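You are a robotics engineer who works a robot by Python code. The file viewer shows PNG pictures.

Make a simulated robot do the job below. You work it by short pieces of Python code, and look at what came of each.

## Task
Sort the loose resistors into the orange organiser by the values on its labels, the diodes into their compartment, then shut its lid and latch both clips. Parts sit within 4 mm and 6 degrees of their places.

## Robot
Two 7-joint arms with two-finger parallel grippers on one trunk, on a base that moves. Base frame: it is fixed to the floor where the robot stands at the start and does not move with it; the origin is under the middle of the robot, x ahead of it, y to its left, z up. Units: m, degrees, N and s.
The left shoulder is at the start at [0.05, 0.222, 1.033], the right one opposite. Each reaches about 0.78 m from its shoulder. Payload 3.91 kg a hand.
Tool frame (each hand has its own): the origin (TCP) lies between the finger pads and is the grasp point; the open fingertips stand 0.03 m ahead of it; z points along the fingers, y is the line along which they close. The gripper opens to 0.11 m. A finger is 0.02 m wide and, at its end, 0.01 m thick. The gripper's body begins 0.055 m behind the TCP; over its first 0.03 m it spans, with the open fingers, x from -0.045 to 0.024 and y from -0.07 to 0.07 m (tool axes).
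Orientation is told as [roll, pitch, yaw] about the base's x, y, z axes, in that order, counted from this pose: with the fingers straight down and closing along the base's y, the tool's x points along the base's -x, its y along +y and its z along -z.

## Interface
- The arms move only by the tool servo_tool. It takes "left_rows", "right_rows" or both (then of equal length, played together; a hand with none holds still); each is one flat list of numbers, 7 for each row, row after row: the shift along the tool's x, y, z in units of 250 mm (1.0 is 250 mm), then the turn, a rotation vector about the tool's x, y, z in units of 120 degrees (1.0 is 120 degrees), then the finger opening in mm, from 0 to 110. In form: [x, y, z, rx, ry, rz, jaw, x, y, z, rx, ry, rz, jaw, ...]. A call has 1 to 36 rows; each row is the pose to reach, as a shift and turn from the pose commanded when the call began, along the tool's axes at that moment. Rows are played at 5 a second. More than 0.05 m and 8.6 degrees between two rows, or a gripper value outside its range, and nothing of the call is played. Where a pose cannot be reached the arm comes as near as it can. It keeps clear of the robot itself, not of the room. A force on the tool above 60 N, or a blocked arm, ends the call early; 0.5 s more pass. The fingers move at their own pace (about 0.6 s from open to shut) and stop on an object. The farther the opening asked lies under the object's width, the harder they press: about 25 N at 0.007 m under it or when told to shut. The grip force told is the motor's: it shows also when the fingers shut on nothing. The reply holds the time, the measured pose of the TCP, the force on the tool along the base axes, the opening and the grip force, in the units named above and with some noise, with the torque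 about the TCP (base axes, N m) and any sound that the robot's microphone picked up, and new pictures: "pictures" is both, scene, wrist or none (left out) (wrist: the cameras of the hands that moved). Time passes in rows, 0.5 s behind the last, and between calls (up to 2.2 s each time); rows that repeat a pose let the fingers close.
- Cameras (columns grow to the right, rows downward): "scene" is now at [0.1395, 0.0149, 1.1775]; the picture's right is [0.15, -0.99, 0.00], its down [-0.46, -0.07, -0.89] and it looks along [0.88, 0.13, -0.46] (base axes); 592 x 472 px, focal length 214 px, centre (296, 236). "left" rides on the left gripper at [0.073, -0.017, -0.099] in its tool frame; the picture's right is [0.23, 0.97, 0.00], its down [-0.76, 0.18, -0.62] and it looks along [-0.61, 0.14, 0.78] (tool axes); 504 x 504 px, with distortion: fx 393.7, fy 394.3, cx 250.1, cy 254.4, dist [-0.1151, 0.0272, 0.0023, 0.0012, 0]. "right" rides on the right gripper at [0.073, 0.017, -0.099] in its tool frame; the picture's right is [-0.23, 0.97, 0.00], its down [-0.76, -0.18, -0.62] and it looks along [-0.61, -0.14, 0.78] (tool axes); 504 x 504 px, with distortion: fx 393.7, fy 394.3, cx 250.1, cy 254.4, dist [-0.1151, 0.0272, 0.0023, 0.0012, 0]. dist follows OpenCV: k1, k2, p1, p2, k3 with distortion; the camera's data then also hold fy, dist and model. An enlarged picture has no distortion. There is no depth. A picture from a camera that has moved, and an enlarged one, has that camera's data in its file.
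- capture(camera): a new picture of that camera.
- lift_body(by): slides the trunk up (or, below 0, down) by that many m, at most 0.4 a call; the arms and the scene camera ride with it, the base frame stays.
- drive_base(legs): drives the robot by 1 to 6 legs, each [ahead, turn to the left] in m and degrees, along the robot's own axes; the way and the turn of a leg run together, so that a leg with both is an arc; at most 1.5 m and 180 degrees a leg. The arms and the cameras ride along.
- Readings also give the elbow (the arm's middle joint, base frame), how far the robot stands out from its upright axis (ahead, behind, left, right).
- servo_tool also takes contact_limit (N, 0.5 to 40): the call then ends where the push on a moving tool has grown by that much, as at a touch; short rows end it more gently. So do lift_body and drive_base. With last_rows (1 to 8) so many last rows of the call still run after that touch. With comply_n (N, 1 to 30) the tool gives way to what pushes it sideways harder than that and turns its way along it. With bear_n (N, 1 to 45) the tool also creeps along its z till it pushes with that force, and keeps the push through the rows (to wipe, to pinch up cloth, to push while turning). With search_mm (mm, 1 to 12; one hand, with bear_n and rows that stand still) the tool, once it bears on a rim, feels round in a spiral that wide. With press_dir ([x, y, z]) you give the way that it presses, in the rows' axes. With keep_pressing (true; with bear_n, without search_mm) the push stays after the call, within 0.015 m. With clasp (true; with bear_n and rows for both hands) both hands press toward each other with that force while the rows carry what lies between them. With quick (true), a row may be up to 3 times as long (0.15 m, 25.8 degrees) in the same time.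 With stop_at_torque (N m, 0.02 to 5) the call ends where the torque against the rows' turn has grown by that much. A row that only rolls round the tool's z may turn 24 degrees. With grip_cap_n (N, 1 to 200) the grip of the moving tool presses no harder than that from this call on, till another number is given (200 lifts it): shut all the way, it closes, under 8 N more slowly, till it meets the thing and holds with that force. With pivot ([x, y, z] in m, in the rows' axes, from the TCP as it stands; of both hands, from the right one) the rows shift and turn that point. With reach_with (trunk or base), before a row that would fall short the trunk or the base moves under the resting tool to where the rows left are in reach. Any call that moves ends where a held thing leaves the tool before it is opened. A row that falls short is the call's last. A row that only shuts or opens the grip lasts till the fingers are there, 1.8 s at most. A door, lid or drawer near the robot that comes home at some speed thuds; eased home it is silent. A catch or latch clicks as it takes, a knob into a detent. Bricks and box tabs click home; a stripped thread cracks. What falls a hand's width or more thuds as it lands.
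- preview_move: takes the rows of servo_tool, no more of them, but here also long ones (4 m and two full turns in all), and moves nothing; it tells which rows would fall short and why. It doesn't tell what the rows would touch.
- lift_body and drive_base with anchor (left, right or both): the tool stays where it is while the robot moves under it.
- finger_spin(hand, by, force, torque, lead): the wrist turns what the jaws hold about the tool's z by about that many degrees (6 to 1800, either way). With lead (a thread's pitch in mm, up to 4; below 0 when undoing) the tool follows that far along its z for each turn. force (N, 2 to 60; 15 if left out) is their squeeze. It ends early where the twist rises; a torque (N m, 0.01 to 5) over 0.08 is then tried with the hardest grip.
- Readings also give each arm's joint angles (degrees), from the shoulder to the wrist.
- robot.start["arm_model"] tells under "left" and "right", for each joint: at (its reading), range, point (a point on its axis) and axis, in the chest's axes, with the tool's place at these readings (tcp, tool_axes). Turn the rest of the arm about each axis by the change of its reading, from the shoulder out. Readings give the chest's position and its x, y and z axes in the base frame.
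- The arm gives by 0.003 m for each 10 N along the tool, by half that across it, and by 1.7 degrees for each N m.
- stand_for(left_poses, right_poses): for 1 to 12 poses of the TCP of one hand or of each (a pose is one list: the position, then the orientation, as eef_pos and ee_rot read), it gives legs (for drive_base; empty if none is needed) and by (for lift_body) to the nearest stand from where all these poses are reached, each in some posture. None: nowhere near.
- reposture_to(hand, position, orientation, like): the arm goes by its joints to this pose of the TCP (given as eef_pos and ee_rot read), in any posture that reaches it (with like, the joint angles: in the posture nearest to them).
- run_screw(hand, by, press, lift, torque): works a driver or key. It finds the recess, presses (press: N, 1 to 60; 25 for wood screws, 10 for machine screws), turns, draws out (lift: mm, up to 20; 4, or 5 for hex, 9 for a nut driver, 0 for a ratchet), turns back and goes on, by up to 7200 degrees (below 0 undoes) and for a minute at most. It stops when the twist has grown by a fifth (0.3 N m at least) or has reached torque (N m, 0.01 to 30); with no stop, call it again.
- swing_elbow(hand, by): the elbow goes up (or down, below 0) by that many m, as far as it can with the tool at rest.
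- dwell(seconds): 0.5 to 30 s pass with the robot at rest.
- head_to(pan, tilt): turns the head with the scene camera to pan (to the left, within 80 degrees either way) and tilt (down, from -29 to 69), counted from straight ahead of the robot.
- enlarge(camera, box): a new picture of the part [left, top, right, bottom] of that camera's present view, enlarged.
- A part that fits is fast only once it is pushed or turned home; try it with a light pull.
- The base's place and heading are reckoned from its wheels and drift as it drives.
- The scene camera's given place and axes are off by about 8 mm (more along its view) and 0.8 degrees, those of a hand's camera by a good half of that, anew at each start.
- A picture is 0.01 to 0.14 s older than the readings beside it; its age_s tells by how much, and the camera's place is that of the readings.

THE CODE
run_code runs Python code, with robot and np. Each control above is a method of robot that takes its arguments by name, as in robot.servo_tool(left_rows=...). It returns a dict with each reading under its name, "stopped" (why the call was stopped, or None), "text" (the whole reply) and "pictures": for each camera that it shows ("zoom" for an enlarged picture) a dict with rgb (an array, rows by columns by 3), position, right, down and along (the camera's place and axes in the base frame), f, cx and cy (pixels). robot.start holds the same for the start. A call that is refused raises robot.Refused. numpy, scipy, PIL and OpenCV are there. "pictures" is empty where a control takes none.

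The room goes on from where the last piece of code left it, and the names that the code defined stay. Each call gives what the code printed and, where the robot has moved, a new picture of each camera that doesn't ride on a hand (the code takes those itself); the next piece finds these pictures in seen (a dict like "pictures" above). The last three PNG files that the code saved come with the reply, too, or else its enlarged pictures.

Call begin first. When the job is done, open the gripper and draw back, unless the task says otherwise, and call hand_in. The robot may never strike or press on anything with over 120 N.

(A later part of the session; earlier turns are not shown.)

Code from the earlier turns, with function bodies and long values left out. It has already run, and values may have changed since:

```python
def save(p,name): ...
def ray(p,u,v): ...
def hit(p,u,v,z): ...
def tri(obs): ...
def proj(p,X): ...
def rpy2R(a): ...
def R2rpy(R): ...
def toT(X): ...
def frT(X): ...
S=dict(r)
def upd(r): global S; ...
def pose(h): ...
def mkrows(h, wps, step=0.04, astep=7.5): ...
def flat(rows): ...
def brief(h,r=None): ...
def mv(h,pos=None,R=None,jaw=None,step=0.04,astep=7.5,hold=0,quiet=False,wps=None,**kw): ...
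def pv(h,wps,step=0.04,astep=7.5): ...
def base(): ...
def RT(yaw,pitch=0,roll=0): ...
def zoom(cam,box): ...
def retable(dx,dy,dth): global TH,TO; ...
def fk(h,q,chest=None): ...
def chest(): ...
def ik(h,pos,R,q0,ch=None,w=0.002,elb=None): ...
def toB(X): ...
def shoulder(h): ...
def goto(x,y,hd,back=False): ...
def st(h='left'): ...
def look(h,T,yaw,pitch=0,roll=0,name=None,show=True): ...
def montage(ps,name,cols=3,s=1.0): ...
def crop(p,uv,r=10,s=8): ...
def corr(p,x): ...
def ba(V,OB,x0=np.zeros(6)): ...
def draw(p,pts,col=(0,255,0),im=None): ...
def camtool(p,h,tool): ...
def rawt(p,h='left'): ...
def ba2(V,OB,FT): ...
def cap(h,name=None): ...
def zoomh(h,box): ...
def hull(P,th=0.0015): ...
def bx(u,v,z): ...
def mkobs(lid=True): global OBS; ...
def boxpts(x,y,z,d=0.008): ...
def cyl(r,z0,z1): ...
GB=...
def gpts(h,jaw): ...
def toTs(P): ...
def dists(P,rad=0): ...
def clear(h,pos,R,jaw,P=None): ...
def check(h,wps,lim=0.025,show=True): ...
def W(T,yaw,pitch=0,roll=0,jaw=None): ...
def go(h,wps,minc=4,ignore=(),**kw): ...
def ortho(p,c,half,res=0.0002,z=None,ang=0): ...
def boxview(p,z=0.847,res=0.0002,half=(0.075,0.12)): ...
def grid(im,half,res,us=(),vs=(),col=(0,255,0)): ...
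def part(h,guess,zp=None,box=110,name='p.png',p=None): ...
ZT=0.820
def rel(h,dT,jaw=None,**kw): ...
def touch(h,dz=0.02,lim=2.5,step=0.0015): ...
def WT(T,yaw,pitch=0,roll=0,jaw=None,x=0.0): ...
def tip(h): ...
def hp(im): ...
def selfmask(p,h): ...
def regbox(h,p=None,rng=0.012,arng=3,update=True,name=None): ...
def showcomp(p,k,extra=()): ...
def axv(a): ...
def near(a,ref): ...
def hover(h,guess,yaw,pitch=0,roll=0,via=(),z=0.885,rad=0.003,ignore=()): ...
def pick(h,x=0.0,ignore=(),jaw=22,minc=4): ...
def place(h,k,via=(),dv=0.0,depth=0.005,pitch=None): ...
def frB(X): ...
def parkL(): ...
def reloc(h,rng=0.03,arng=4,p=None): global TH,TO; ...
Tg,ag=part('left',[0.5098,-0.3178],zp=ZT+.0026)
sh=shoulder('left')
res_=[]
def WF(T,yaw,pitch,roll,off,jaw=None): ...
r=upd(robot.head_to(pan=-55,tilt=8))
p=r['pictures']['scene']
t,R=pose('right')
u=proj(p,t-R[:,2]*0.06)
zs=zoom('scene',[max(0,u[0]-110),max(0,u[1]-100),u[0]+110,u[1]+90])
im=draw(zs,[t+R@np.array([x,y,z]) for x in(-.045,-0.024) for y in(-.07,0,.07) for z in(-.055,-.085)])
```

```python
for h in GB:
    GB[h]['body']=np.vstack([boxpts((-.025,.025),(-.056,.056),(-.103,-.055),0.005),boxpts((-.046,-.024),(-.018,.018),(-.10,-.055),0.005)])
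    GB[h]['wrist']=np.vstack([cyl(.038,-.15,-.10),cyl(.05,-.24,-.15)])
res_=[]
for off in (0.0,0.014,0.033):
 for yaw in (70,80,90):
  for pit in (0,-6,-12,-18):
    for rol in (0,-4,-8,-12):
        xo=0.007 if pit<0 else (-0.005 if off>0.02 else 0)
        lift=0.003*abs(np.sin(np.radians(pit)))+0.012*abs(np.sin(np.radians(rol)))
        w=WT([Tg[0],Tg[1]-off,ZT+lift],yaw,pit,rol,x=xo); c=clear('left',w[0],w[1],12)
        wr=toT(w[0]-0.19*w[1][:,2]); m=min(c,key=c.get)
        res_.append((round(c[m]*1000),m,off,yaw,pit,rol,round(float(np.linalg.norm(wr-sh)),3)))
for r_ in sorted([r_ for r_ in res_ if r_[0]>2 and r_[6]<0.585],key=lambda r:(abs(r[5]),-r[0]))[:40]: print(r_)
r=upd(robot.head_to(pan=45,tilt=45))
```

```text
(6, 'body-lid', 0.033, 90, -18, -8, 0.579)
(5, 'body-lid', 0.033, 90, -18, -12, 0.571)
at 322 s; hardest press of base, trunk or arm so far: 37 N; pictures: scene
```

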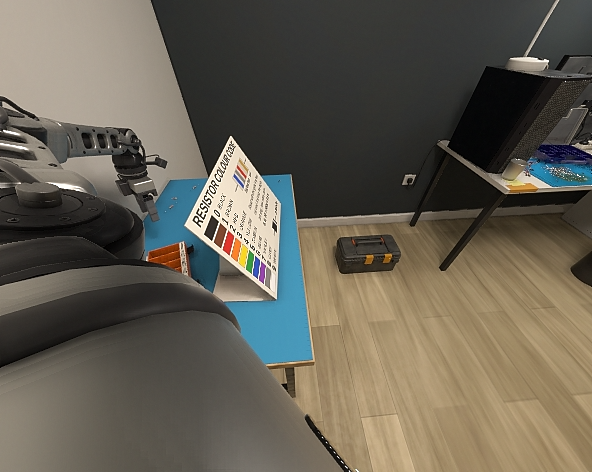

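```python
res_=[]
for th in (70,62,55,48,40):
  for dy in (-8,0,8):
    for pit in (-6,-12,-18):
      for rol in (0,-3):
        yaw=th+dy; xo=0.007
        lift=0.003*abs(np.sin(np.radians(pit)))+0.012*abs(np.sin(np.radians(rol)))
        w=WT([*(Tg-0.037*axv(th)),ZT+lift],yaw,pit,rol,x=xo); c=clear('left',w[0],w[1],10)
        wr=toT(w[0]-0.19*w[1][:,2]); m=sorted(c,key=c.get)[:3]
        res_.append((round(c[m[0]]*1000),[(k,round(c[k]*1000)) for k in m],th,yaw,pit,rol,round(float(np.linalg.norm(wr-sh)),3)))
for r_ in sorted([r_ for r_ in res_ if r_[0]>2 and r_[6]<0.585],key=lambda r:(-r[0]))[:25]: print(r_)
for yaw in (0,15,30):
 for jaw in (0,60,100):
  for ex in (0.517,0.495):
    w=WF([ex,-0.340,ZT+0.0005],yaw,-14,0,[0.01,jaw/2000+0.011,0.03]); print(yaw,jaw,ex,{k:round(v*1000) for k,v in clear('left',w[0],w[1],jaw).items() if v<0.02},round(np.linalg.norm(toT(w[0]-0.19*w[1][:,2])-sh),3))
```

```text
(6, [('body-lid', 6), ('body-wall', 7), ('fing-lid', 18)], 70, 78, -18, 0, 0.582)
(5, [('body-lid', 5), ('body-wall', 11), ('fing-lid', 14)], 70, 62, -18, 0, 0.569)
(5, [('body-lid', 5), ('body-wall', 11), ('fing-lid', 15)], 70, 78, -18, -3, 0.574)
(4, [('body-lid', 4), ('body-wall', 13), ('fing-lid', 13)], 70, 70, -18, -3, 0.567)
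(4, [('body-lid', 4), ('fing-lid', 9), ('fing-box', 15)], 62, 70, -18, -3, 0.563)
(3, [('body-lid', 3), ('body-wall', 8), ('fing-lid', 16)], 70, 70, -18, 0, 0.576)
(3, [('body-lid', 3), ('fing-lid', 9), ('fing-box', 17)], 62, 54, -18, 0, 0.558)
(3, [('body-lid', 3), ('fing-lid', 11), ('body-wall', 13)], 62, 70, -18, 0, 0.572)
0 0 0.517 {'body-lid': -1, 'body-wall': 11, 'wrist-lid': 9, 'fing-lid': 17} 0.527
0 0 0.495 {'body-lid': -1, 'wrist-lid': 16, 'fing-lid': 7} 0.515
0 60 0.517 {'body-lid': 3, 'body-wall': 11, 'fing-lid': 17} 0.55
0 60 0.495 {'body-lid': 4, 'fing-lid': 7} 0.539
0 100 0.517 {'body-lid': 16, 'body-wall': 11, 'fing-lid': 17} 0.566
0 100 0.495 {'body-lid': 17, 'fing-lid': 7} 0.555
15 0 0.517 {'body-lid': -1, 'body-wall': 5, 'wrist-lid': 10, 'fing-lid': 20} 0.537
15 0 0.495 {'body-lid': -1, 'wrist-lid': 18, 'fing-lid': 10} 0.526
15 60 0.517 {'body-lid': 9, 'body-wall': -3, 'wrist-wall': 19, 'fing-lid': 20, 'fing-wall': 5} 0.564
15 60 0.495 {'body-lid': 5, 'body-wall': 19, 'fing-lid': 10} 0.553
15 100 0.517 {'body-wall': -8, 'wrist-wall': 14, 'fing-lid': 20, 'fing-wall': -5} 0.582
15 100 0.495 {'body-lid': 20, 'body-wall': 14, 'fing-lid': 10, 'fing-wall': 17} 0.571
30 0 0.517 {'body-lid': -1, 'body-wall': 0, 'wrist-lid': 14, 'fing-wall': 17} 0.548
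30 0 0.495 {'body-lid': -1, 'wrist-lid': 19, 'fing-lid': 12} 0.537
30 60 0.517 {'body-lid': 12, 'body-wall': -15, 'wrist-wall': 5, 'fing-wall': -13} 0.577
30 60 0.495 {'body-lid': 5, 'body-wall': 7, 'fing-lid': 12, 'fing-wall': 9} 0.565
30 100 0.517 {'body-wall': -25, 'wrist-wall': -5, 'fing-wall': -33} 0.596
30 100 0.495 {'body-lid': 20, 'body-wall': -3, 'wrist-wall': 17, 'fing-lid': 12, 'fing-wall': -11} 0.584
at 322 s; hardest press of base, trunk or arm so far: 37 N; pictures: none, as the robot has not moved
```

```python
res_=[]
for th in (76,72,68):
  for yaw in (72,78,84):
    for pit in (-15,-18,-21):
      for rol in (0,-3,-5):
        lift=0.003*abs(np.sin(np.radians(pit)))+0.012*abs(np.sin(np.radians(rol)))
        jaw=2*(37*np.cos(np.radians(th))+3.5)+2*10*np.cos(np.radians(yaw))
        w=WT([*(Tg-0.036*axv(th)),ZT+lift],yaw,pit,rol,x=0.009); c=clear('left',w[0],w[1],jaw)
        wr=toT(w[0]-0.19*w[1][:,2]); m=sorted(c,key=c.get)[:3]
        res_.append((round(c[m[0]]*1000,1),[(k,round(c[k]*1000)) for k in m],th,yaw,pit,rol,round(jaw),round(float(np.linalg.norm(wr-sh)),3)))
for r_ in sorted([r_ for r_ in res_ if r_[0]>2 and r_[7]<0.583],key=lambda r:(-r[0]))[:14]: print(r_)
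```

```text
(8.4, [('fing-lid', 8), ('body-lid', 9), ('fing-box', 11)], 72, 84, -21, -5, 32, 0.582)
(7.4, [('body-lid', 7), ('fing-lid', 10), ('body-wall', 11)], 76, 78, -21, -5, 29, 0.578)
(7.0, [('fing-lid', 7), ('body-lid', 7), ('fing-box', 10)], 72, 78, -21, -3, 34, 0.582)
(6.0, [('fing-lid', 6), ('body-lid', 6), ('fing-box', 9)], 72, 78, -21, -5, 34, 0.576)
(5.7, [('body-lid', 6), ('fing-lid', 9), ('body-wall', 9)], 76, 72, -21, -3, 31, 0.577)
(4.8, [('fing-lid', 5), ('body-lid', 5), ('fing-box', 9)], 72, 72, -21, -3, 36, 0.576)
(4.7, [('body-lid', 5), ('fing-lid', 7), ('body-wall', 12)], 76, 72, -21, -5, 31, 0.572)
(4.6, [('fing-lid', 5), ('body-lid', 7), ('fing-box', 8)], 68, 84, -21, -5, 37, 0.581)
(4.5, [('body-lid', 5), ('body-wall', 7), ('fing-lid', 12)], 76, 84, -18, -3, 27, 0.58)
(4.4, [('body-lid', 4), ('fing-lid', 7), ('fing-box', 10)], 72, 84, -18, -5, 32, 0.573)
(4.3, [('body-lid', 4), ('fing-lid', 8), ('body-wall', 9)], 72, 84, -18, -3, 32, 0.578)
(4.1, [('body-lid', 4), ('body-wall', 10), ('fing-lid', 11)], 76, 84, -18, -5, 27, 0.575)
(3.9, [('fing-lid', 4), ('body-lid', 6), ('fing-box', 9)], 72, 72, -21, -5, 36, 0.57)
(3.8, [('body-lid', 4), ('fing-lid', 5), ('fing-box', 7)], 68, 84, -18, -3, 37, 0.576)
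at 322 s; hardest press of base, trunk or arm so far: 37 N; pictures: none, as the robot has not moved
```

```python
def WG(dz,d=(0,0),jaw=32): return WT([*(Tg-0.035*axv(74)+np.array(d)),ZT+dz],80,-20,-4,x=0.009,jaw=jaw)
check('left',[WG(0.04,(-0.02,-0.015)),WG(0.015),WG(0.0015)])
go('left',[WG(0.05,(-0.02,-0.015))],step=0.02,hold=1); st()
r=go('left',[WG(0.014)],step=0.006,hold=2,contact_limit=2.5,minc=3); st()
p=cap('left'); z=zoomh('left',[130,50,370,290])
T2,a2=part('left',Tg,zp=ZT+.0026,p=z)
montage([p,z],'m.png',cols=2)
```

```text
clear mm {'fing-lid': 6, 'body-lid': 6, 'body-wall': 10, 'fing-box': 11} ikerr 0.0 q [  38.   82. -115.   28.  -32.   71.  -31.]
clear mm {'fing-lid': 14} ikerr 0.0 q [  55.   91. -109.   38.  -55.   77.  -22.]
left T [ 0.4804 -0.3684  0.9013] rot [-4.0, -19.9, 102.7] F [1.0, -0.6, 0.0] gap 0.032 gf 0.0 elb [ 0.37   -0.1852  1.2096] stop None
  q [53.9, 90.0, -108.0, 37.4, -54.9, 77.3, -22.0] sh [0.1875 0.0497 1.2235] el [ 0.3708 -0.1849  1.2074] wr [ 0.4553 -0.4291  1.0786]
clear mm {'fing-lid': 6, 'body-lid': 8, 'body-wall': 10, 'fing-box': 14} ikerr 0.0 q [  42.   85. -114.   32.  -38.   71.  -29.]
left T [ 0.4987 -0.3496  0.8663] rot [-3.9, -20.1, 102.5] F [0.0, -0.2, 1.4] gap 0.032 gf 0.1 elb [ 0.3644 -0.1882  1.1924] stop None
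  q [44.0, 86.5, -114.5, 34.3, -39.4, 70.7, -28.0] sh [0.1874 0.0495 1.2235] el [ 0.3639 -0.1888  1.1917] wr [ 0.4742 -0.4106  1.0435]
part at [ 0.5112 -0.3152] ang 89.8 len 13.2 wid 5.4 score 30.0
at 326 s; hardest press of base, trunk or arm so far: 37 N; pictures: scene, p.png, m.png
```

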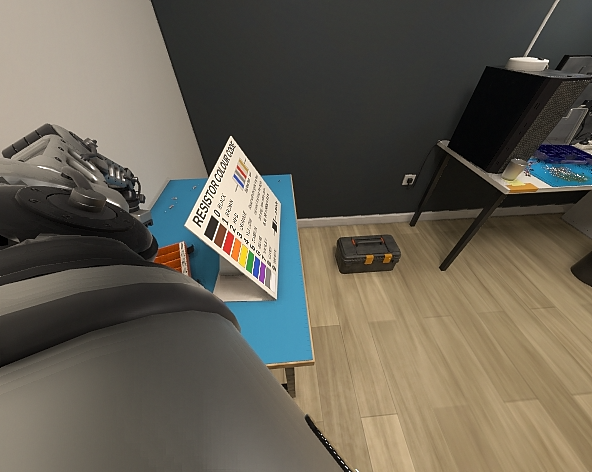

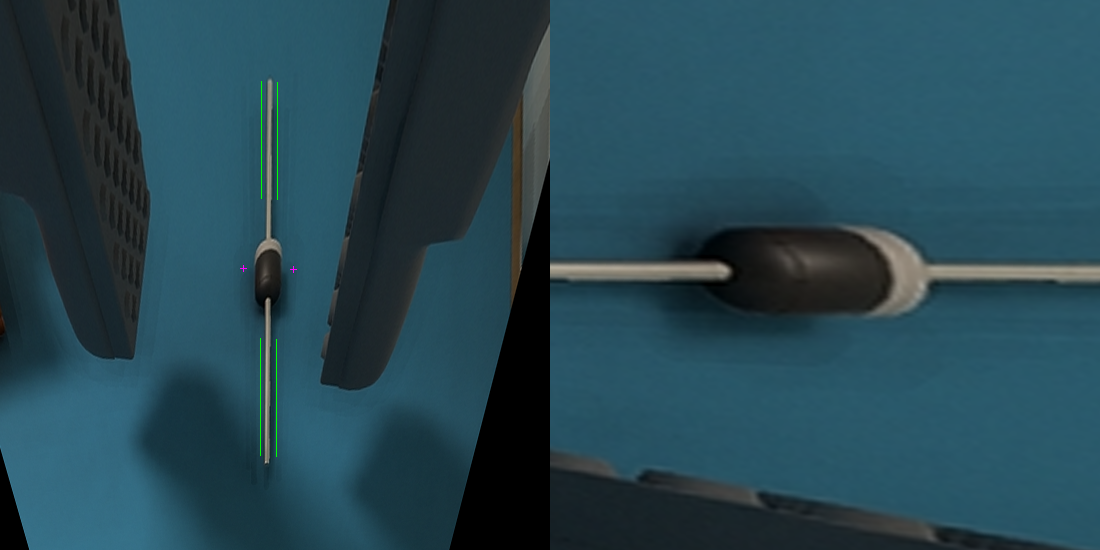

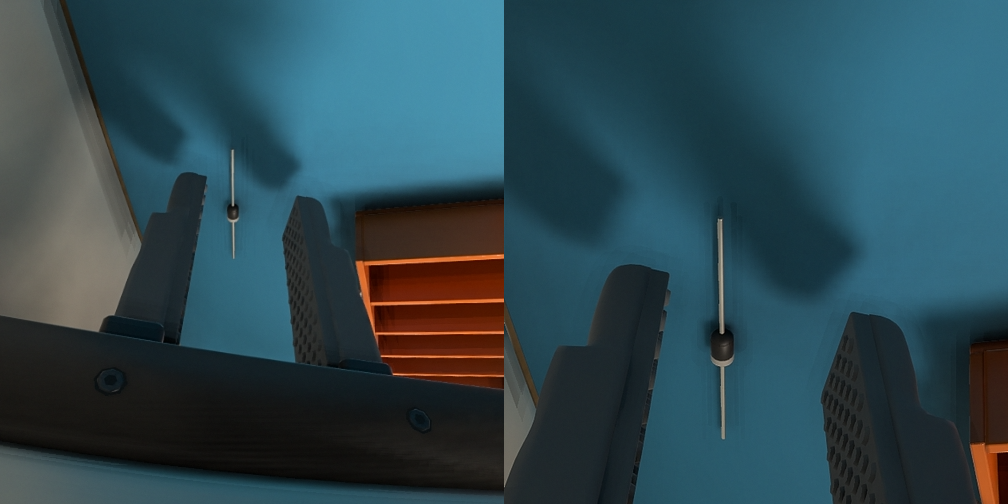

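```python
Tg=T2
def WG(dz,d=(0,0),jaw=30): return WT([*(Tg-0.0345*axv(76)+np.array(d)),ZT+dz],80,-20,-2,x=0.009,jaw=jaw)
check('left',[WG(0.010),WG(0.001)])
r=mv('left',wps=[WG(0.010),WG(-0.004)],step=0.0015,contact_limit=2.5); 
def lowest(h):
    t,R=pose(h); g=S[h+'_finger_gap']/2
    return min((t+R@np.array([x,s*y,0.03]))[2] for x in(-.01,.01) for s in(1,-1) for y in(g,g+.006))
print(lowest('left'))
p1=zoomh('left',[130,50,370,290])
if lowest('left')<ZT+0.002:
    rel('left',[0,0,0.0002],jaw=10,hold=3); p2=zoomh('left',[130,50,370,290])
    montage([p1,p2],'m.png',cols=2)
else: montage([p1],'m.png',cols=1)
```

```text
clear mm {'body-lid': 4, 'body-wall': 7, 'fing-lid': 8, 'fing-box': 12} ikerr 0.0 q [  33.   80. -114.   22.  -26.   74.  -35.]
left T [ 0.5024 -0.3505  0.8529] rot [-2.3, -20.3, 102.6] F [-0.9, 1.4, -0.1] gap 0.0301 gf 0.5 elb [ 0.3521 -0.1951  1.1626] stop stopped in row 13 (left hand): the force on the tool changed by as much as was asked; the commanded pose now lies on the row's line, as far along as the tool got
0.8205243380779473
left T [ 0.5036 -0.3507  0.8527] rot [-2.3, -20.2, 102.6] F [-0.2, 0.4, 0.9] gap 0.0101 gf 0.0 elb [ 0.3504 -0.1924  1.1609] stop None
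at 330 s; hardest press of base, trunk or arm so far: 37 N; pictures: scene, m.png
```

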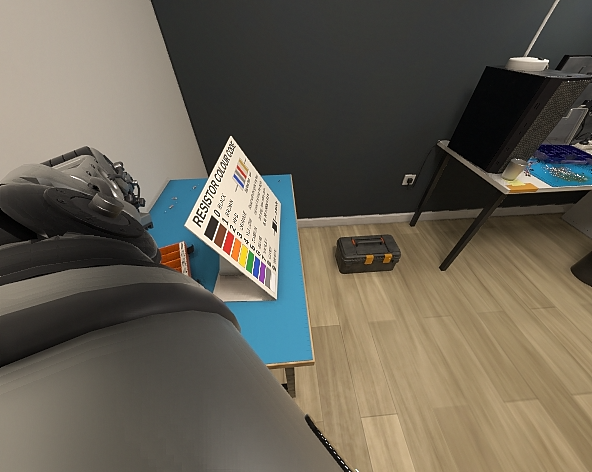

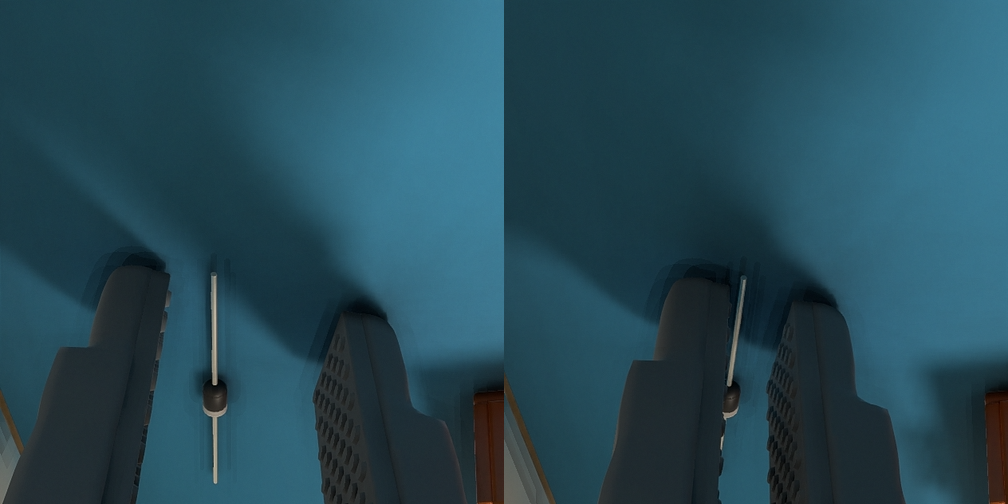

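```python
mv('left',jaw=0,hold=4,grip_cap_n=12)
p1=zoomh('left',[130,50,370,290])
t,R=pose('left'); P0=toT(t+R@np.array([0.009,0,0.03])); print(P0)
def WP(s,dz,pit,rol,dx=0): return WT([*(P0[:2]-s*axv(80)+[dx,0]),P0[2]+dz],80,pit,rol,x=0.009)
wps=[WP(0.004,0.004,-18,-3),WP(0.025,0.012,-12,-4,-0.003),WP(0.05,0.02,-6,-4,-0.01),WP(0.062,0.022,-4,-2,-0.035)]
go('left',wps,step=0.005,astep=2,minc=2,hold=1); st()
p2=cap('left'); montage([p1,p2],'m.png',cols=2)
```

```text
left T [ 0.5036 -0.3508  0.8531] rot [-2.3, -20.2, 102.6] F [-0.2, -0.2, 1.3] gap 0.0 gf 9.7 elb [ 0.3531 -0.194   1.1613] stop None
[ 0.5051 -0.3491  0.8219]
clear mm {'body-lid': 5, 'body-wall': 6, 'fing-lid': 22} ikerr 0.0 q [  48.   92. -105.   44.  -46.   58.  -22.]
left T [ 0.4579 -0.403   0.8756] rot [-2.1, -4.1, 102.1] F [-0.2, 0.4, -0.2] gap 0.0 gf 9.6 elb [ 0.3804 -0.1796  1.2182] stop None
  q [48.8, 92.5, -104.7, 45.3, -47.0, 58.3, -21.3] sh [0.1875 0.0495 1.2235] el [ 0.379  -0.179   1.2156] wr [ 0.4481 -0.4148  1.064 ]
at 336 s; hardest press of base, trunk or arm so far: 37 N; pictures: scene, m.png
```

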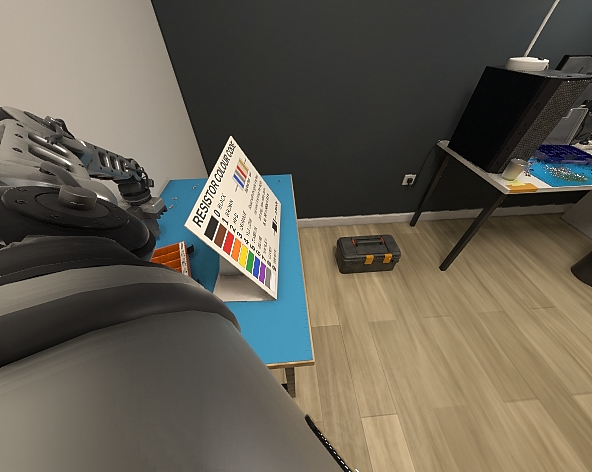

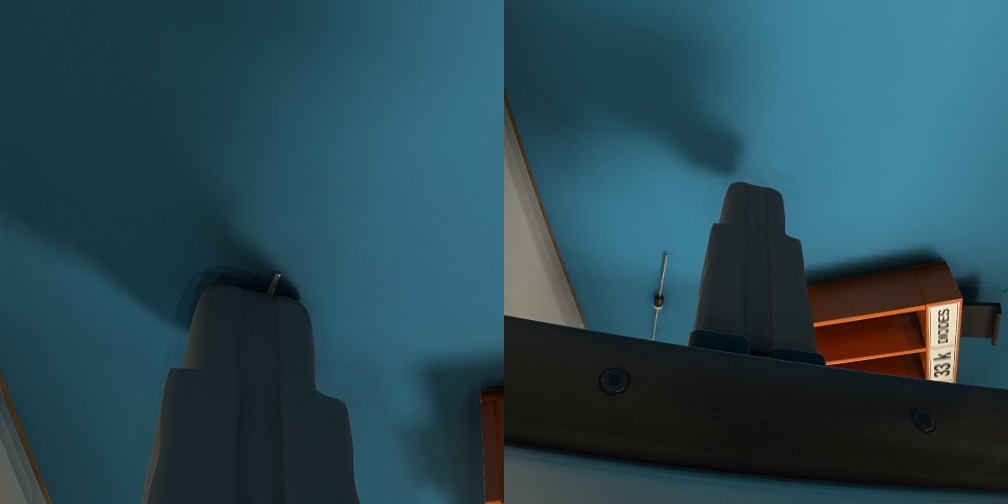

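```python
mv('left',jaw=40,hold=2,quiet=True)
Tg,ag=part('left',[0.509,-0.316],zp=ZT+.0026); ag=near(ag,80)
res_=[]
for s in (0.036,0.033):
 for yaw in (ag-6,ag,ag+6):
  for pit in (-10,-13,-16,-19,-22):
    for rol in (0,-2):
        lift=0.001*abs(np.sin(np.radians(pit)))+0.008*abs(np.sin(np.radians(rol)))
        w=WT([*(Tg-s*axv(ag)),ZT+lift],yaw,pit,rol,x=0.009); c=clear('left',w[0],w[1],10)
        wr=toT(w[0]-0.19*w[1][:,2]); m=sorted(c,key=c.get)[:2]
        res_.append((round(c[m[0]]*1000,1),[(k,round(c[k]*1000)) for k in m],s,round(yaw),pit,rol,round(float(np.linalg.norm(wr-sh)),3)))
for r_ in sorted([r_ for r_ in res_ if r_[0]>0 and r_[6]<0.586],key=lambda r:(-r[0]))[:20]: print(r_)
```

```text
part at [ 0.5605 -0.2931] ang 49.7 len 18.4 wid 12.3 score 0.8
at 337 s; hardest press of base, trunk or arm so far: 37 N; pictures: scene, p.png
```

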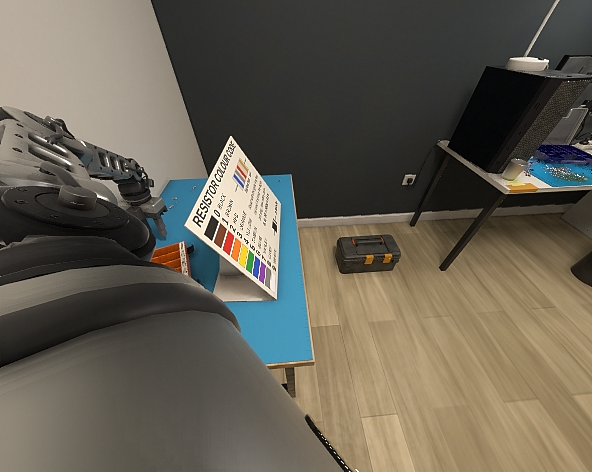

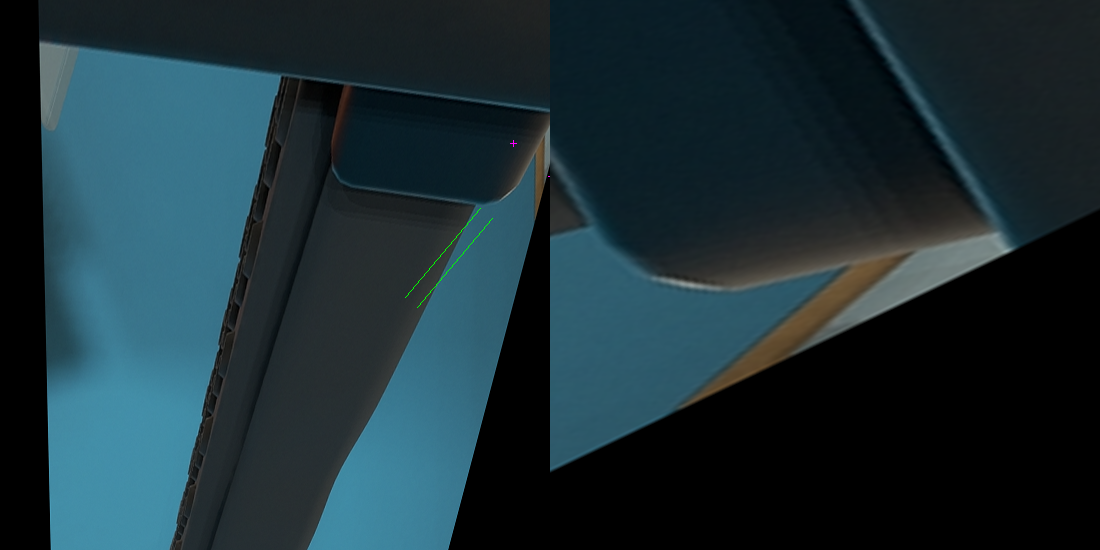

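```python
Tg,ag=part('left',[0.509,-0.316],zp=ZT+.0026,p=p2); ag=near(ag,80)
print(toT(hit(p2,666-504,251,ZT+.0026)),toT(hit(p2,659-504,301,ZT+.0026)))
res_=[]
for s in (0.036,0.033):
 for yaw in (ag-6,ag,ag+6):
  for pit in (-10,-13,-16,-19,-22):
    for rol in (0,-2):
        lift=0.001*abs(np.sin(np.radians(pit)))+0.008*abs(np.sin(np.radians(rol)))
        w=WT([*(Tg-s*axv(ag)),ZT+lift],yaw,pit,rol,x=0.009); c=clear('left',w[0],w[1],10)
        wr=toT(w[0]-0.19*w[1][:,2]); m=sorted(c,key=c.get)[:2]
        res_.append((round(c[m[0]]*1000,1),[(k,round(c[k]*1000)) for k in m],s,round(yaw),pit,rol,round(float(np.linalg.norm(wr-sh)),3)))
for r_ in sorted([r_ for r_ in res_ if r_[0]>-1 and r_[6]<0.588],key=lambda r:(-r[0]))[:20]: print(r_)
```

```text
part at [ 0.5111 -0.3146] ang 76.8 len 13.2 wid 5.6 score 30.0
[ 0.5021 -0.3553  0.8226] [ 0.5105 -0.3164  0.8226]
(6.9, [('body-lid', 7), ('body-wall', 8)], 0.036, 77, -22, -2, 0.586)
(5.9, [('body-lid', 6), ('body-wall', 6)], 0.036, 71, -22, 0, 0.586)
(5.4, [('body-lid', 5), ('body-wall', 9)], 0.036, 71, -22, -2, 0.58)
(5.3, [('body-lid', 5), ('body-wall', 7)], 0.033, 77, -22, -2, 0.584)
(4.4, [('body-lid', 4), ('body-wall', 6)], 0.033, 71, -22, 0, 0.584)
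(3.8, [('body-lid', 4), ('body-wall', 5)], 0.036, 71, -19, 0, 0.578)
(3.8, [('body-lid', 4), ('body-wall', 6)], 0.036, 83, -19, -2, 0.583)
(3.6, [('body-lid', 4), ('body-wall', 7)], 0.036, 77, -19, -2, 0.578)
(3.1, [('body-lid', 3), ('body-wall', 9)], 0.033, 71, -22, -2, 0.578)
(3.0, [('body-wall', 3), ('body-lid', 5)], 0.036, 83, -19, 0, 0.587)
(2.7, [('body-lid', 3), ('body-wall', 4)], 0.036, 77, -19, 0, 0.583)
(2.4, [('body-wall', 2), ('body-lid', 3)], 0.033, 83, -19, 0, 0.585)
(2.2, [('body-lid', 2), ('body-wall', 4)], 0.033, 71, -19, 0, 0.576)
(1.7, [('body-lid', 2), ('body-wall', 5)], 0.033, 83, -19, -2, 0.581)
(1.4, [('body-lid', 1), ('body-wall', 3)], 0.036, 71, -16, 0, 0.571)
(1.3, [('body-lid', 1), ('body-wall', 8)], 0.036, 71, -19, -2, 0.573)
(1.3, [('body-lid', 1), ('body-wall', 6)], 0.033, 77, -19, -2, 0.576)
(1.1, [('body-lid', 1), ('body-wall', 3)], 0.033, 77, -19, 0, 0.581)
(1.0, [('body-lid', 1), ('body-wall', 2)], 0.036, 83, -16, 0, 0.578)
(0.5, [('body-lid', 1), ('body-wall', 5)], 0.036, 83, -16, -2, 0.574)
at 337 s; hardest press of base, trunk or arm so far: 37 N; pictures: p.png
```

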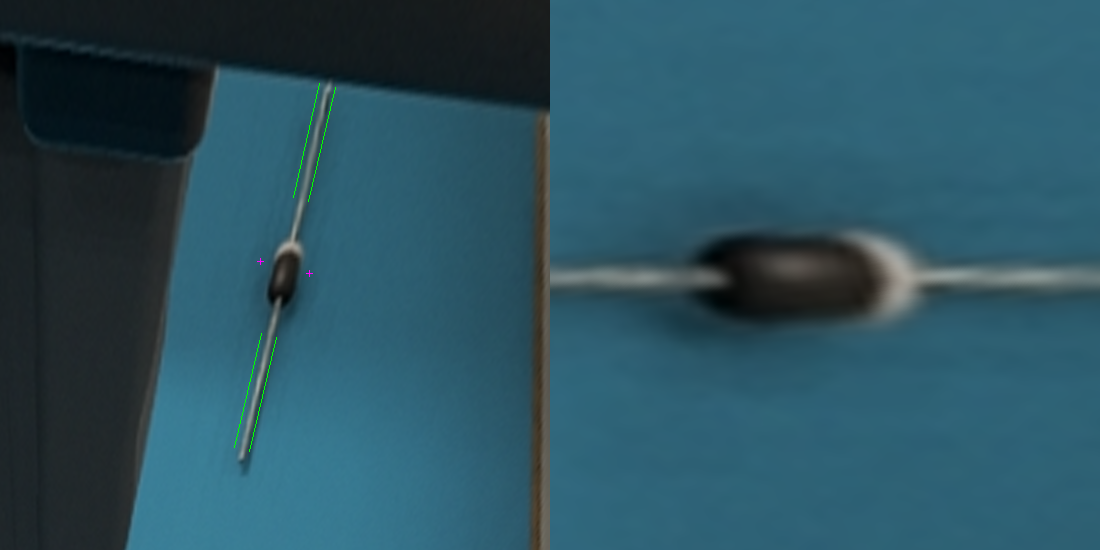

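```python
Tg=np.array([0.5108,-0.3158]); ag=77
def WD(s,dz,pit=-21,rol=-2,dx=0,jaw=0): return WF([*(Tg-s*axv(ag)+[dx,0]),ZT+dz],ag,pit,rol,[0.01,0.002,0.03],jaw=jaw)
check('left',[WD(0.045,0.03),WD(0.033,0.008),WD(0.033,0.001),WD(0.05,0.001,-12,-2,-0.004),WD(0.062,0.001,-8,-2,-0.01)])
go('left',[WD(0.045,0.03)],step=0.015,hold=2,quiet=True)
r=go('left',[WD(0.033,0.008)],step=0.005,hold=1,contact_limit=2.5,minc=2)
z=zoomh('left',[130,50,370,290]); save(z,'m.png')
```

```text
clear mm {'body-lid': 4, 'body-wall': 5, 'fing-lid': 20} ikerr 0.0 q [  36.   90. -106.   42.  -34.   57.  -32.]
clear mm {'body-wall': 7, 'body-lid': 18, 'fing-lid': 23} ikerr 0.0 q [  39.   82. -110.   23.  -37.   78.  -35.]
clear mm {'body-wall': 5, 'body-lid': 5, 'fing-lid': 20} ikerr 0.0 q [  34.   82. -110.   25.  -32.   74.  -36.]
left T [ 0.5043 -0.3489  0.8586] rot [-2.2, -20.9, 99.7] F [-0.6, 0.5, 0.7] gap 0.0 gf 9.2 elb [ 0.3588 -0.1918  1.1725] stop None
at 340 s; hardest press of base, trunk or arm so far: 37 N; pictures: scene, m.png
```

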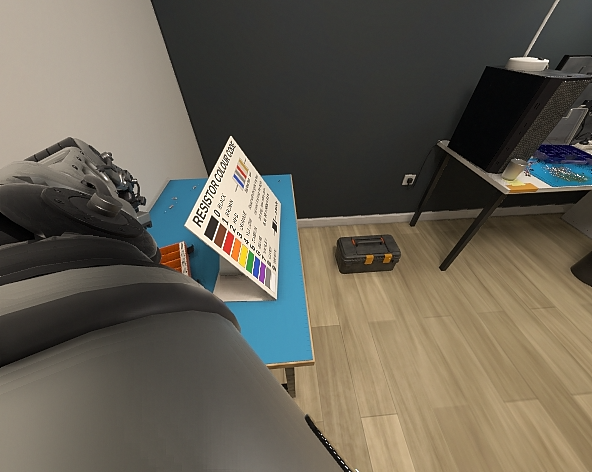

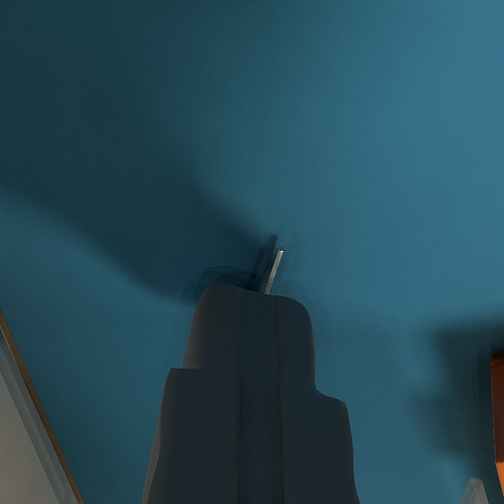

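```python
r=touch('left',0.012,lim=2.5,step=0.001); print(lowest('left'))
z1=zoomh('left',[130,50,370,290])
t,R=pose('left'); P0=toT(t+R@np.array([0.01,0.002,0.03])); print(P0)
def WE(s,pit,dx=0): return WF([*(P0[:2]-s*axv(ag)+[dx,0]),P0[2]],ag,pit,-2,[0.01,0.002,0.03])
wps=[WE(0,-21),WE(0.0,-21),WE(0.016,-14,-0.003)]
r=mv('left',wps=wps,step=0.002,astep=1,bear_n=4,press_dir=[float(v) for v in R.T@[0,0,-1]],hold=1); print(lowest('left'))
z2=zoomh('left',[130,50,370,290]); montage([z1,z2],'m.png',cols=2)
```

```text
left T [ 0.5043 -0.3499  0.852 ] rot [-2.2, -21.0, 99.2] F [-0.6, 2.0, 2.1] gap 0.0 gf 9.7 elb [ 0.3537 -0.1928  1.1622] stop stopped in row 11 (left hand): the force on the tool changed by as much as was asked; the commanded pose now lies on the row's line, as far along as the tool got
0.8202145228709017
[ 0.5038 -0.3483  0.8204]
left T [ 0.4988 -0.3615  0.8519] rot [-2.0, -14.4, 99.8] F [-0.8, 2.2, 3.3] gap 0.0 gf 9.6 elb [ 0.3625 -0.1905  1.1844] stop None
0.8201704889462106
at 346 s; hardest press of base, trunk or arm so far: 37 N; pictures: scene, m.png
```

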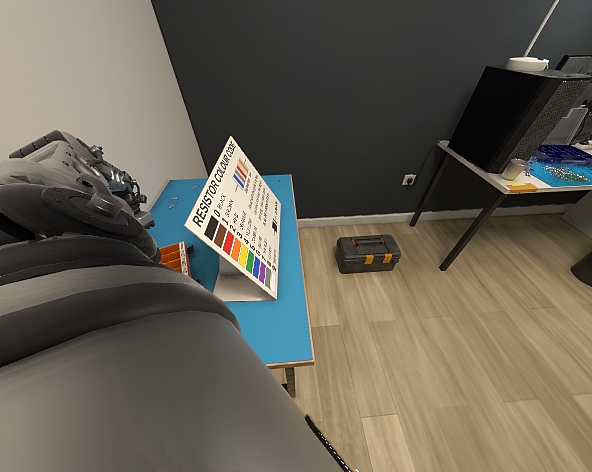

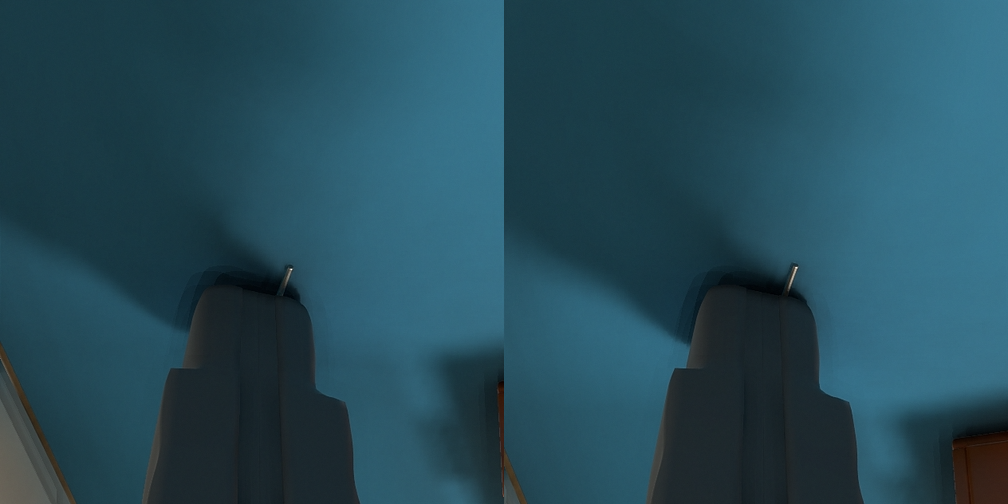

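```python
t,R=pose('left'); P0=toT(t+R@np.array([0.01,0.002,0.03]))
wps=[WE(0.022,-9,-0.012),WE(0.045,-7,-0.034)]
check('left',wps)
r=mv('left',wps=wps,step=0.003,astep=1,bear_n=4,press_dir=[float(v) for v in R.T@[0,0,-1]],hold=1)
z2=zoomh('left',[130,50,370,290]); save(z2,'m.png')
t,R=pose('left'); P1=toT(t+R@np.array([0.01,0.002,0.03])); print(P1)
rel('left',[0,0,0.02],step=0.005,quiet=True)
T,a=hover('left',P1[:2]+0.033*axv(70),72,rad=0.0026)
```

```text
clear mm {'body-lid': 12, 'body-wall': 16} ikerr 0.0 q [  42.   86. -104.   37.  -41.   60.  -27.]
left T [ 0.4556 -0.4008  0.8516] rot [-2.2, -6.7, 99.4] F [1.0, 1.6, 2.4] gap 0.0 gf 9.2 elb [ 0.3631 -0.1916  1.1919] stop None
[ 0.4533 -0.4068  0.8206]
clear mm {} ikerr 0.0 q [ 46. 106. -99.  63. -49.  54. -27.]
Traceback (most recent call last):
  File "code79", line 8, in <module>
    T,a=hover('left',P1[:2]+0.033*axv(70),72,rad=0.0026)
        ~~~~~^^^^^^^^^^^^^^^^^^^^^^^^^^^^^^^^^^^^^^^^^^^
  File "code46", line 6, in hover
    T,a=part(h,guess,zp=ZT+rad); a=near(a,yaw); CUR[h]=dict(T=T,a=a,pitch=pitch,roll=roll,rad=rad,x=0.0); st(h)
        ~~~~^^^^^^^^^^^^^^^^^^^
  File "code32", line 16, in part
    if not cand: save({'rgb':im},name); raise RuntimeError('no part')
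                                        ^^^^^^^^^^^^^^^^^^^^^^^^^^^^^
RuntimeError: no part
at 352 s; hardest press of base, trunk or arm so far: 37 N; pictures: scene, m.png, p.png
```

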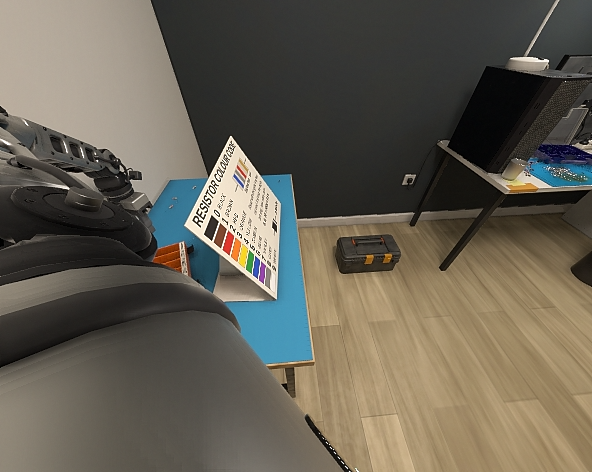

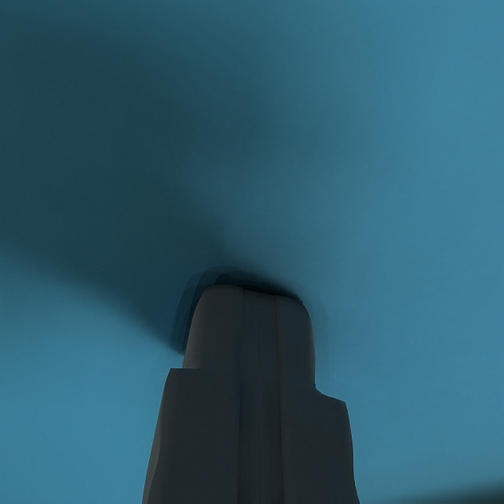

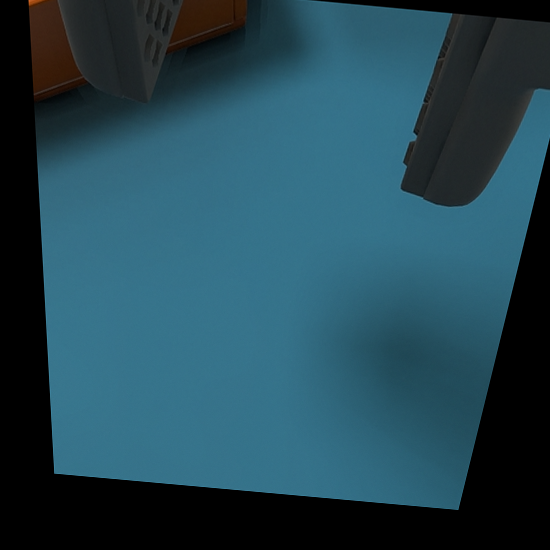

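```python
go('left',[WT([0.46,-0.385,0.885],55,-6,jaw=60)],hold=2,quiet=True)
p=cap('left','l.png')
Tg,ag=part('left',[0.503,-0.338],zp=ZT+.0026); ag=near(ag,80)
```

```text
clear mm {} ikerr 0.0 q [ 45. 101. -94.  56. -56.  62. -40.]
part at [ 0.4714 -0.2905] ang 69.0 len 19.8 wid 8.5 score 4.6
at 354 s; hardest press of base, trunk or arm so far: 37 N; pictures: scene, l.png, p.png
```

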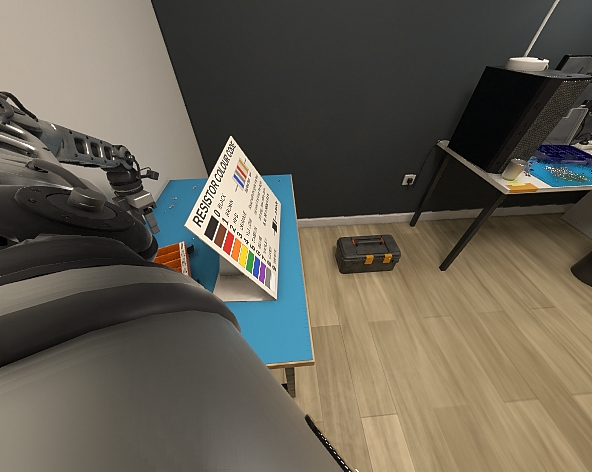

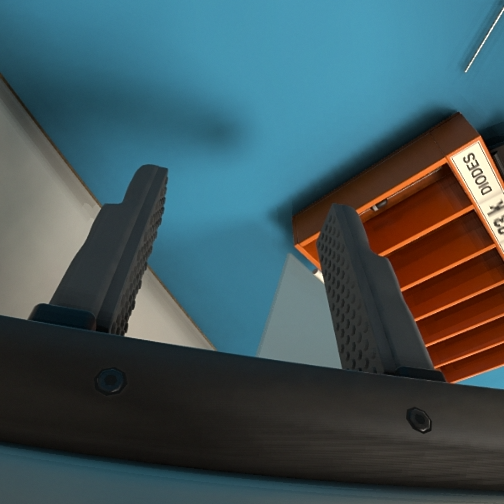

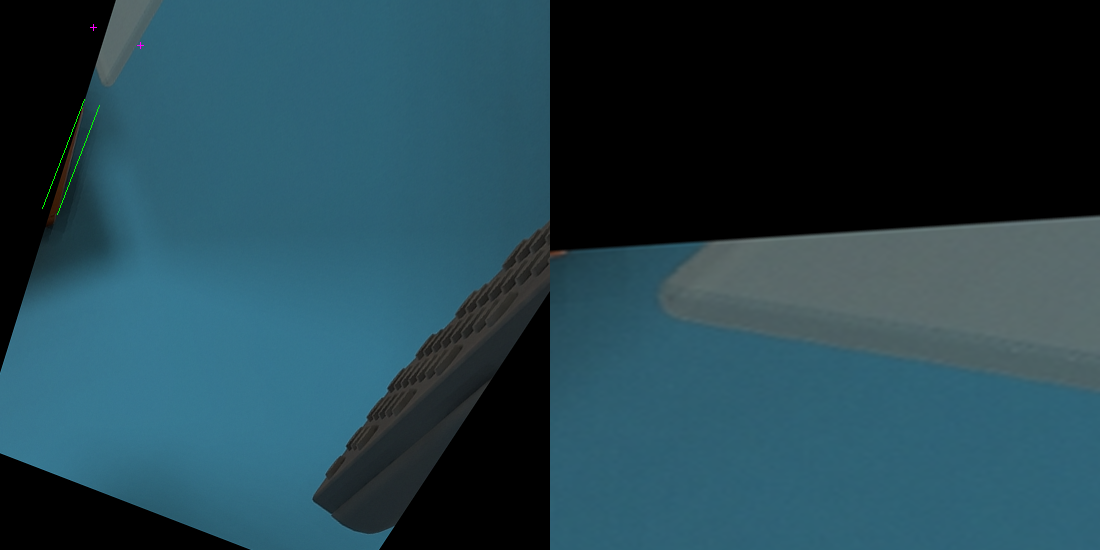

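```python
print(toT(hit(p,466,72,ZT+.0026)),toT(hit(p,502,8,ZT+.0026)))
go('left',[WT([0.40,-0.40,0.95],20,0,jaw=90),WT([0.33,-0.42,1.02],0,0)],hold=2,quiet=True); st()
p=cap('left','l.png')
```

```text
[ 0.3587 -0.3809  0.8226] [ 0.3428 -0.4039  0.8226]
clear mm {} ikerr 0.0 q [ 48. 106. -61.  74. -76.  82. -70.]
  q [46.9, 107.1, -60.0, 75.9, -76.2, 81.5, -69.4] sh [0.1889 0.0495 1.2216] el [ 0.4103 -0.1424  1.2774] wr [ 0.3272 -0.4164  1.2403]
at 356 s; hardest press of base, trunk or arm so far: 37 N; pictures: scene, l.png
```

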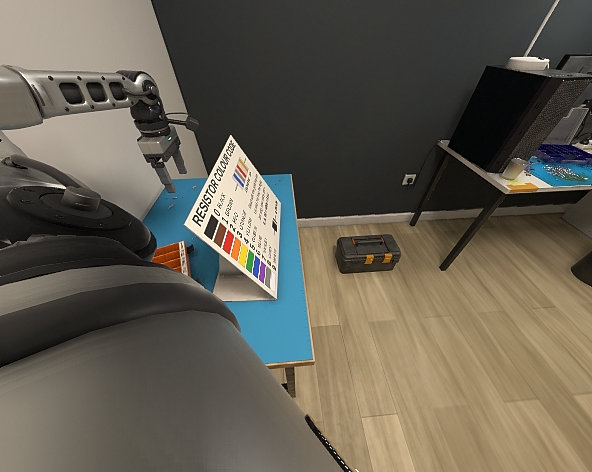

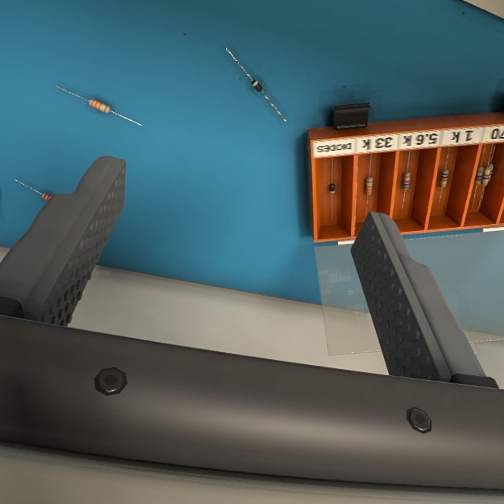

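```python
T,a=part('left',toT(hit(p,257,86,ZT+.0026))[:2],zp=ZT+.0026,p=p)
T,a=hover('left',T,near(a,50),via=[WT([0.36,-0.41,0.95],30)],rad=0.0026)
pick('left')
place('left','D',via=[WT([0.38,-0.39,0.895],35)],dv=0.0); st()
```

```text
part at [ 0.3334 -0.4123] ang 53.1 len 9.8 wid 6.0 score 25.4
clear mm {} ikerr 0.0 q [ 41.  99. -77.  72. -70.  59. -19.]
part at [ 0.3356 -0.4117] ang 53.3 len 11.2 wid 5.6 score 30.0
  q [39.5, 99.1, -76.1, 71.6, -69.1, 59.0, -19.5] sh [0.1888 0.0495 1.2216] el [ 0.3913 -0.168   1.2462] wr [ 0.3344 -0.4121  1.1029]
clear mm {} ikerr 0.0 q [ 36.  91. -81.  64. -66.  51. -23.]
clear mm {} ikerr 0.0 q [ 37.  93. -80.  66. -66.  53. -22.]
part at [ 0.3354 -0.4115] ang 53.0 len 12.0 wid 5.6 score 30.0
touch [ 0.3357 -0.4124  0.8207] True
gap 0.0048 11.4
clear mm {} ikerr 0.0 q [ 42. 118. -92.  89. -61.  47. -61.]
clear mm {'fing-box': 25} ikerr 0.0 q [ 40. 114. -95.  87. -59.  42. -62.]
box shift du,dv,da [ 1.27 -0.06 -0.09] ncc 0.95
clear mm {'fing-box': 4} ikerr 0.0 q [ 40. 111. -98.  85. -58.  40. -63.]
box shift du,dv,da [-0.57 -0.13  0.03] ncc 0.93
release at [ 0.408  -0.3247  0.8411] False
clear mm {} ikerr 0.0 q [ 42. 118. -92.  90. -61.  47. -61.]
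  q [41.8, 117.9, -92.0, 89.2, -60.7, 47.4, -61.2] sh [0.1894 0.0491 1.2242] el [ 0.4276 -0.106   1.3145] wr [ 0.4104 -0.3247  1.1268]
at 374 s; hardest press of base, trunk or arm so far: 37 N; pictures: scene, p.png, q.png, m.png
```

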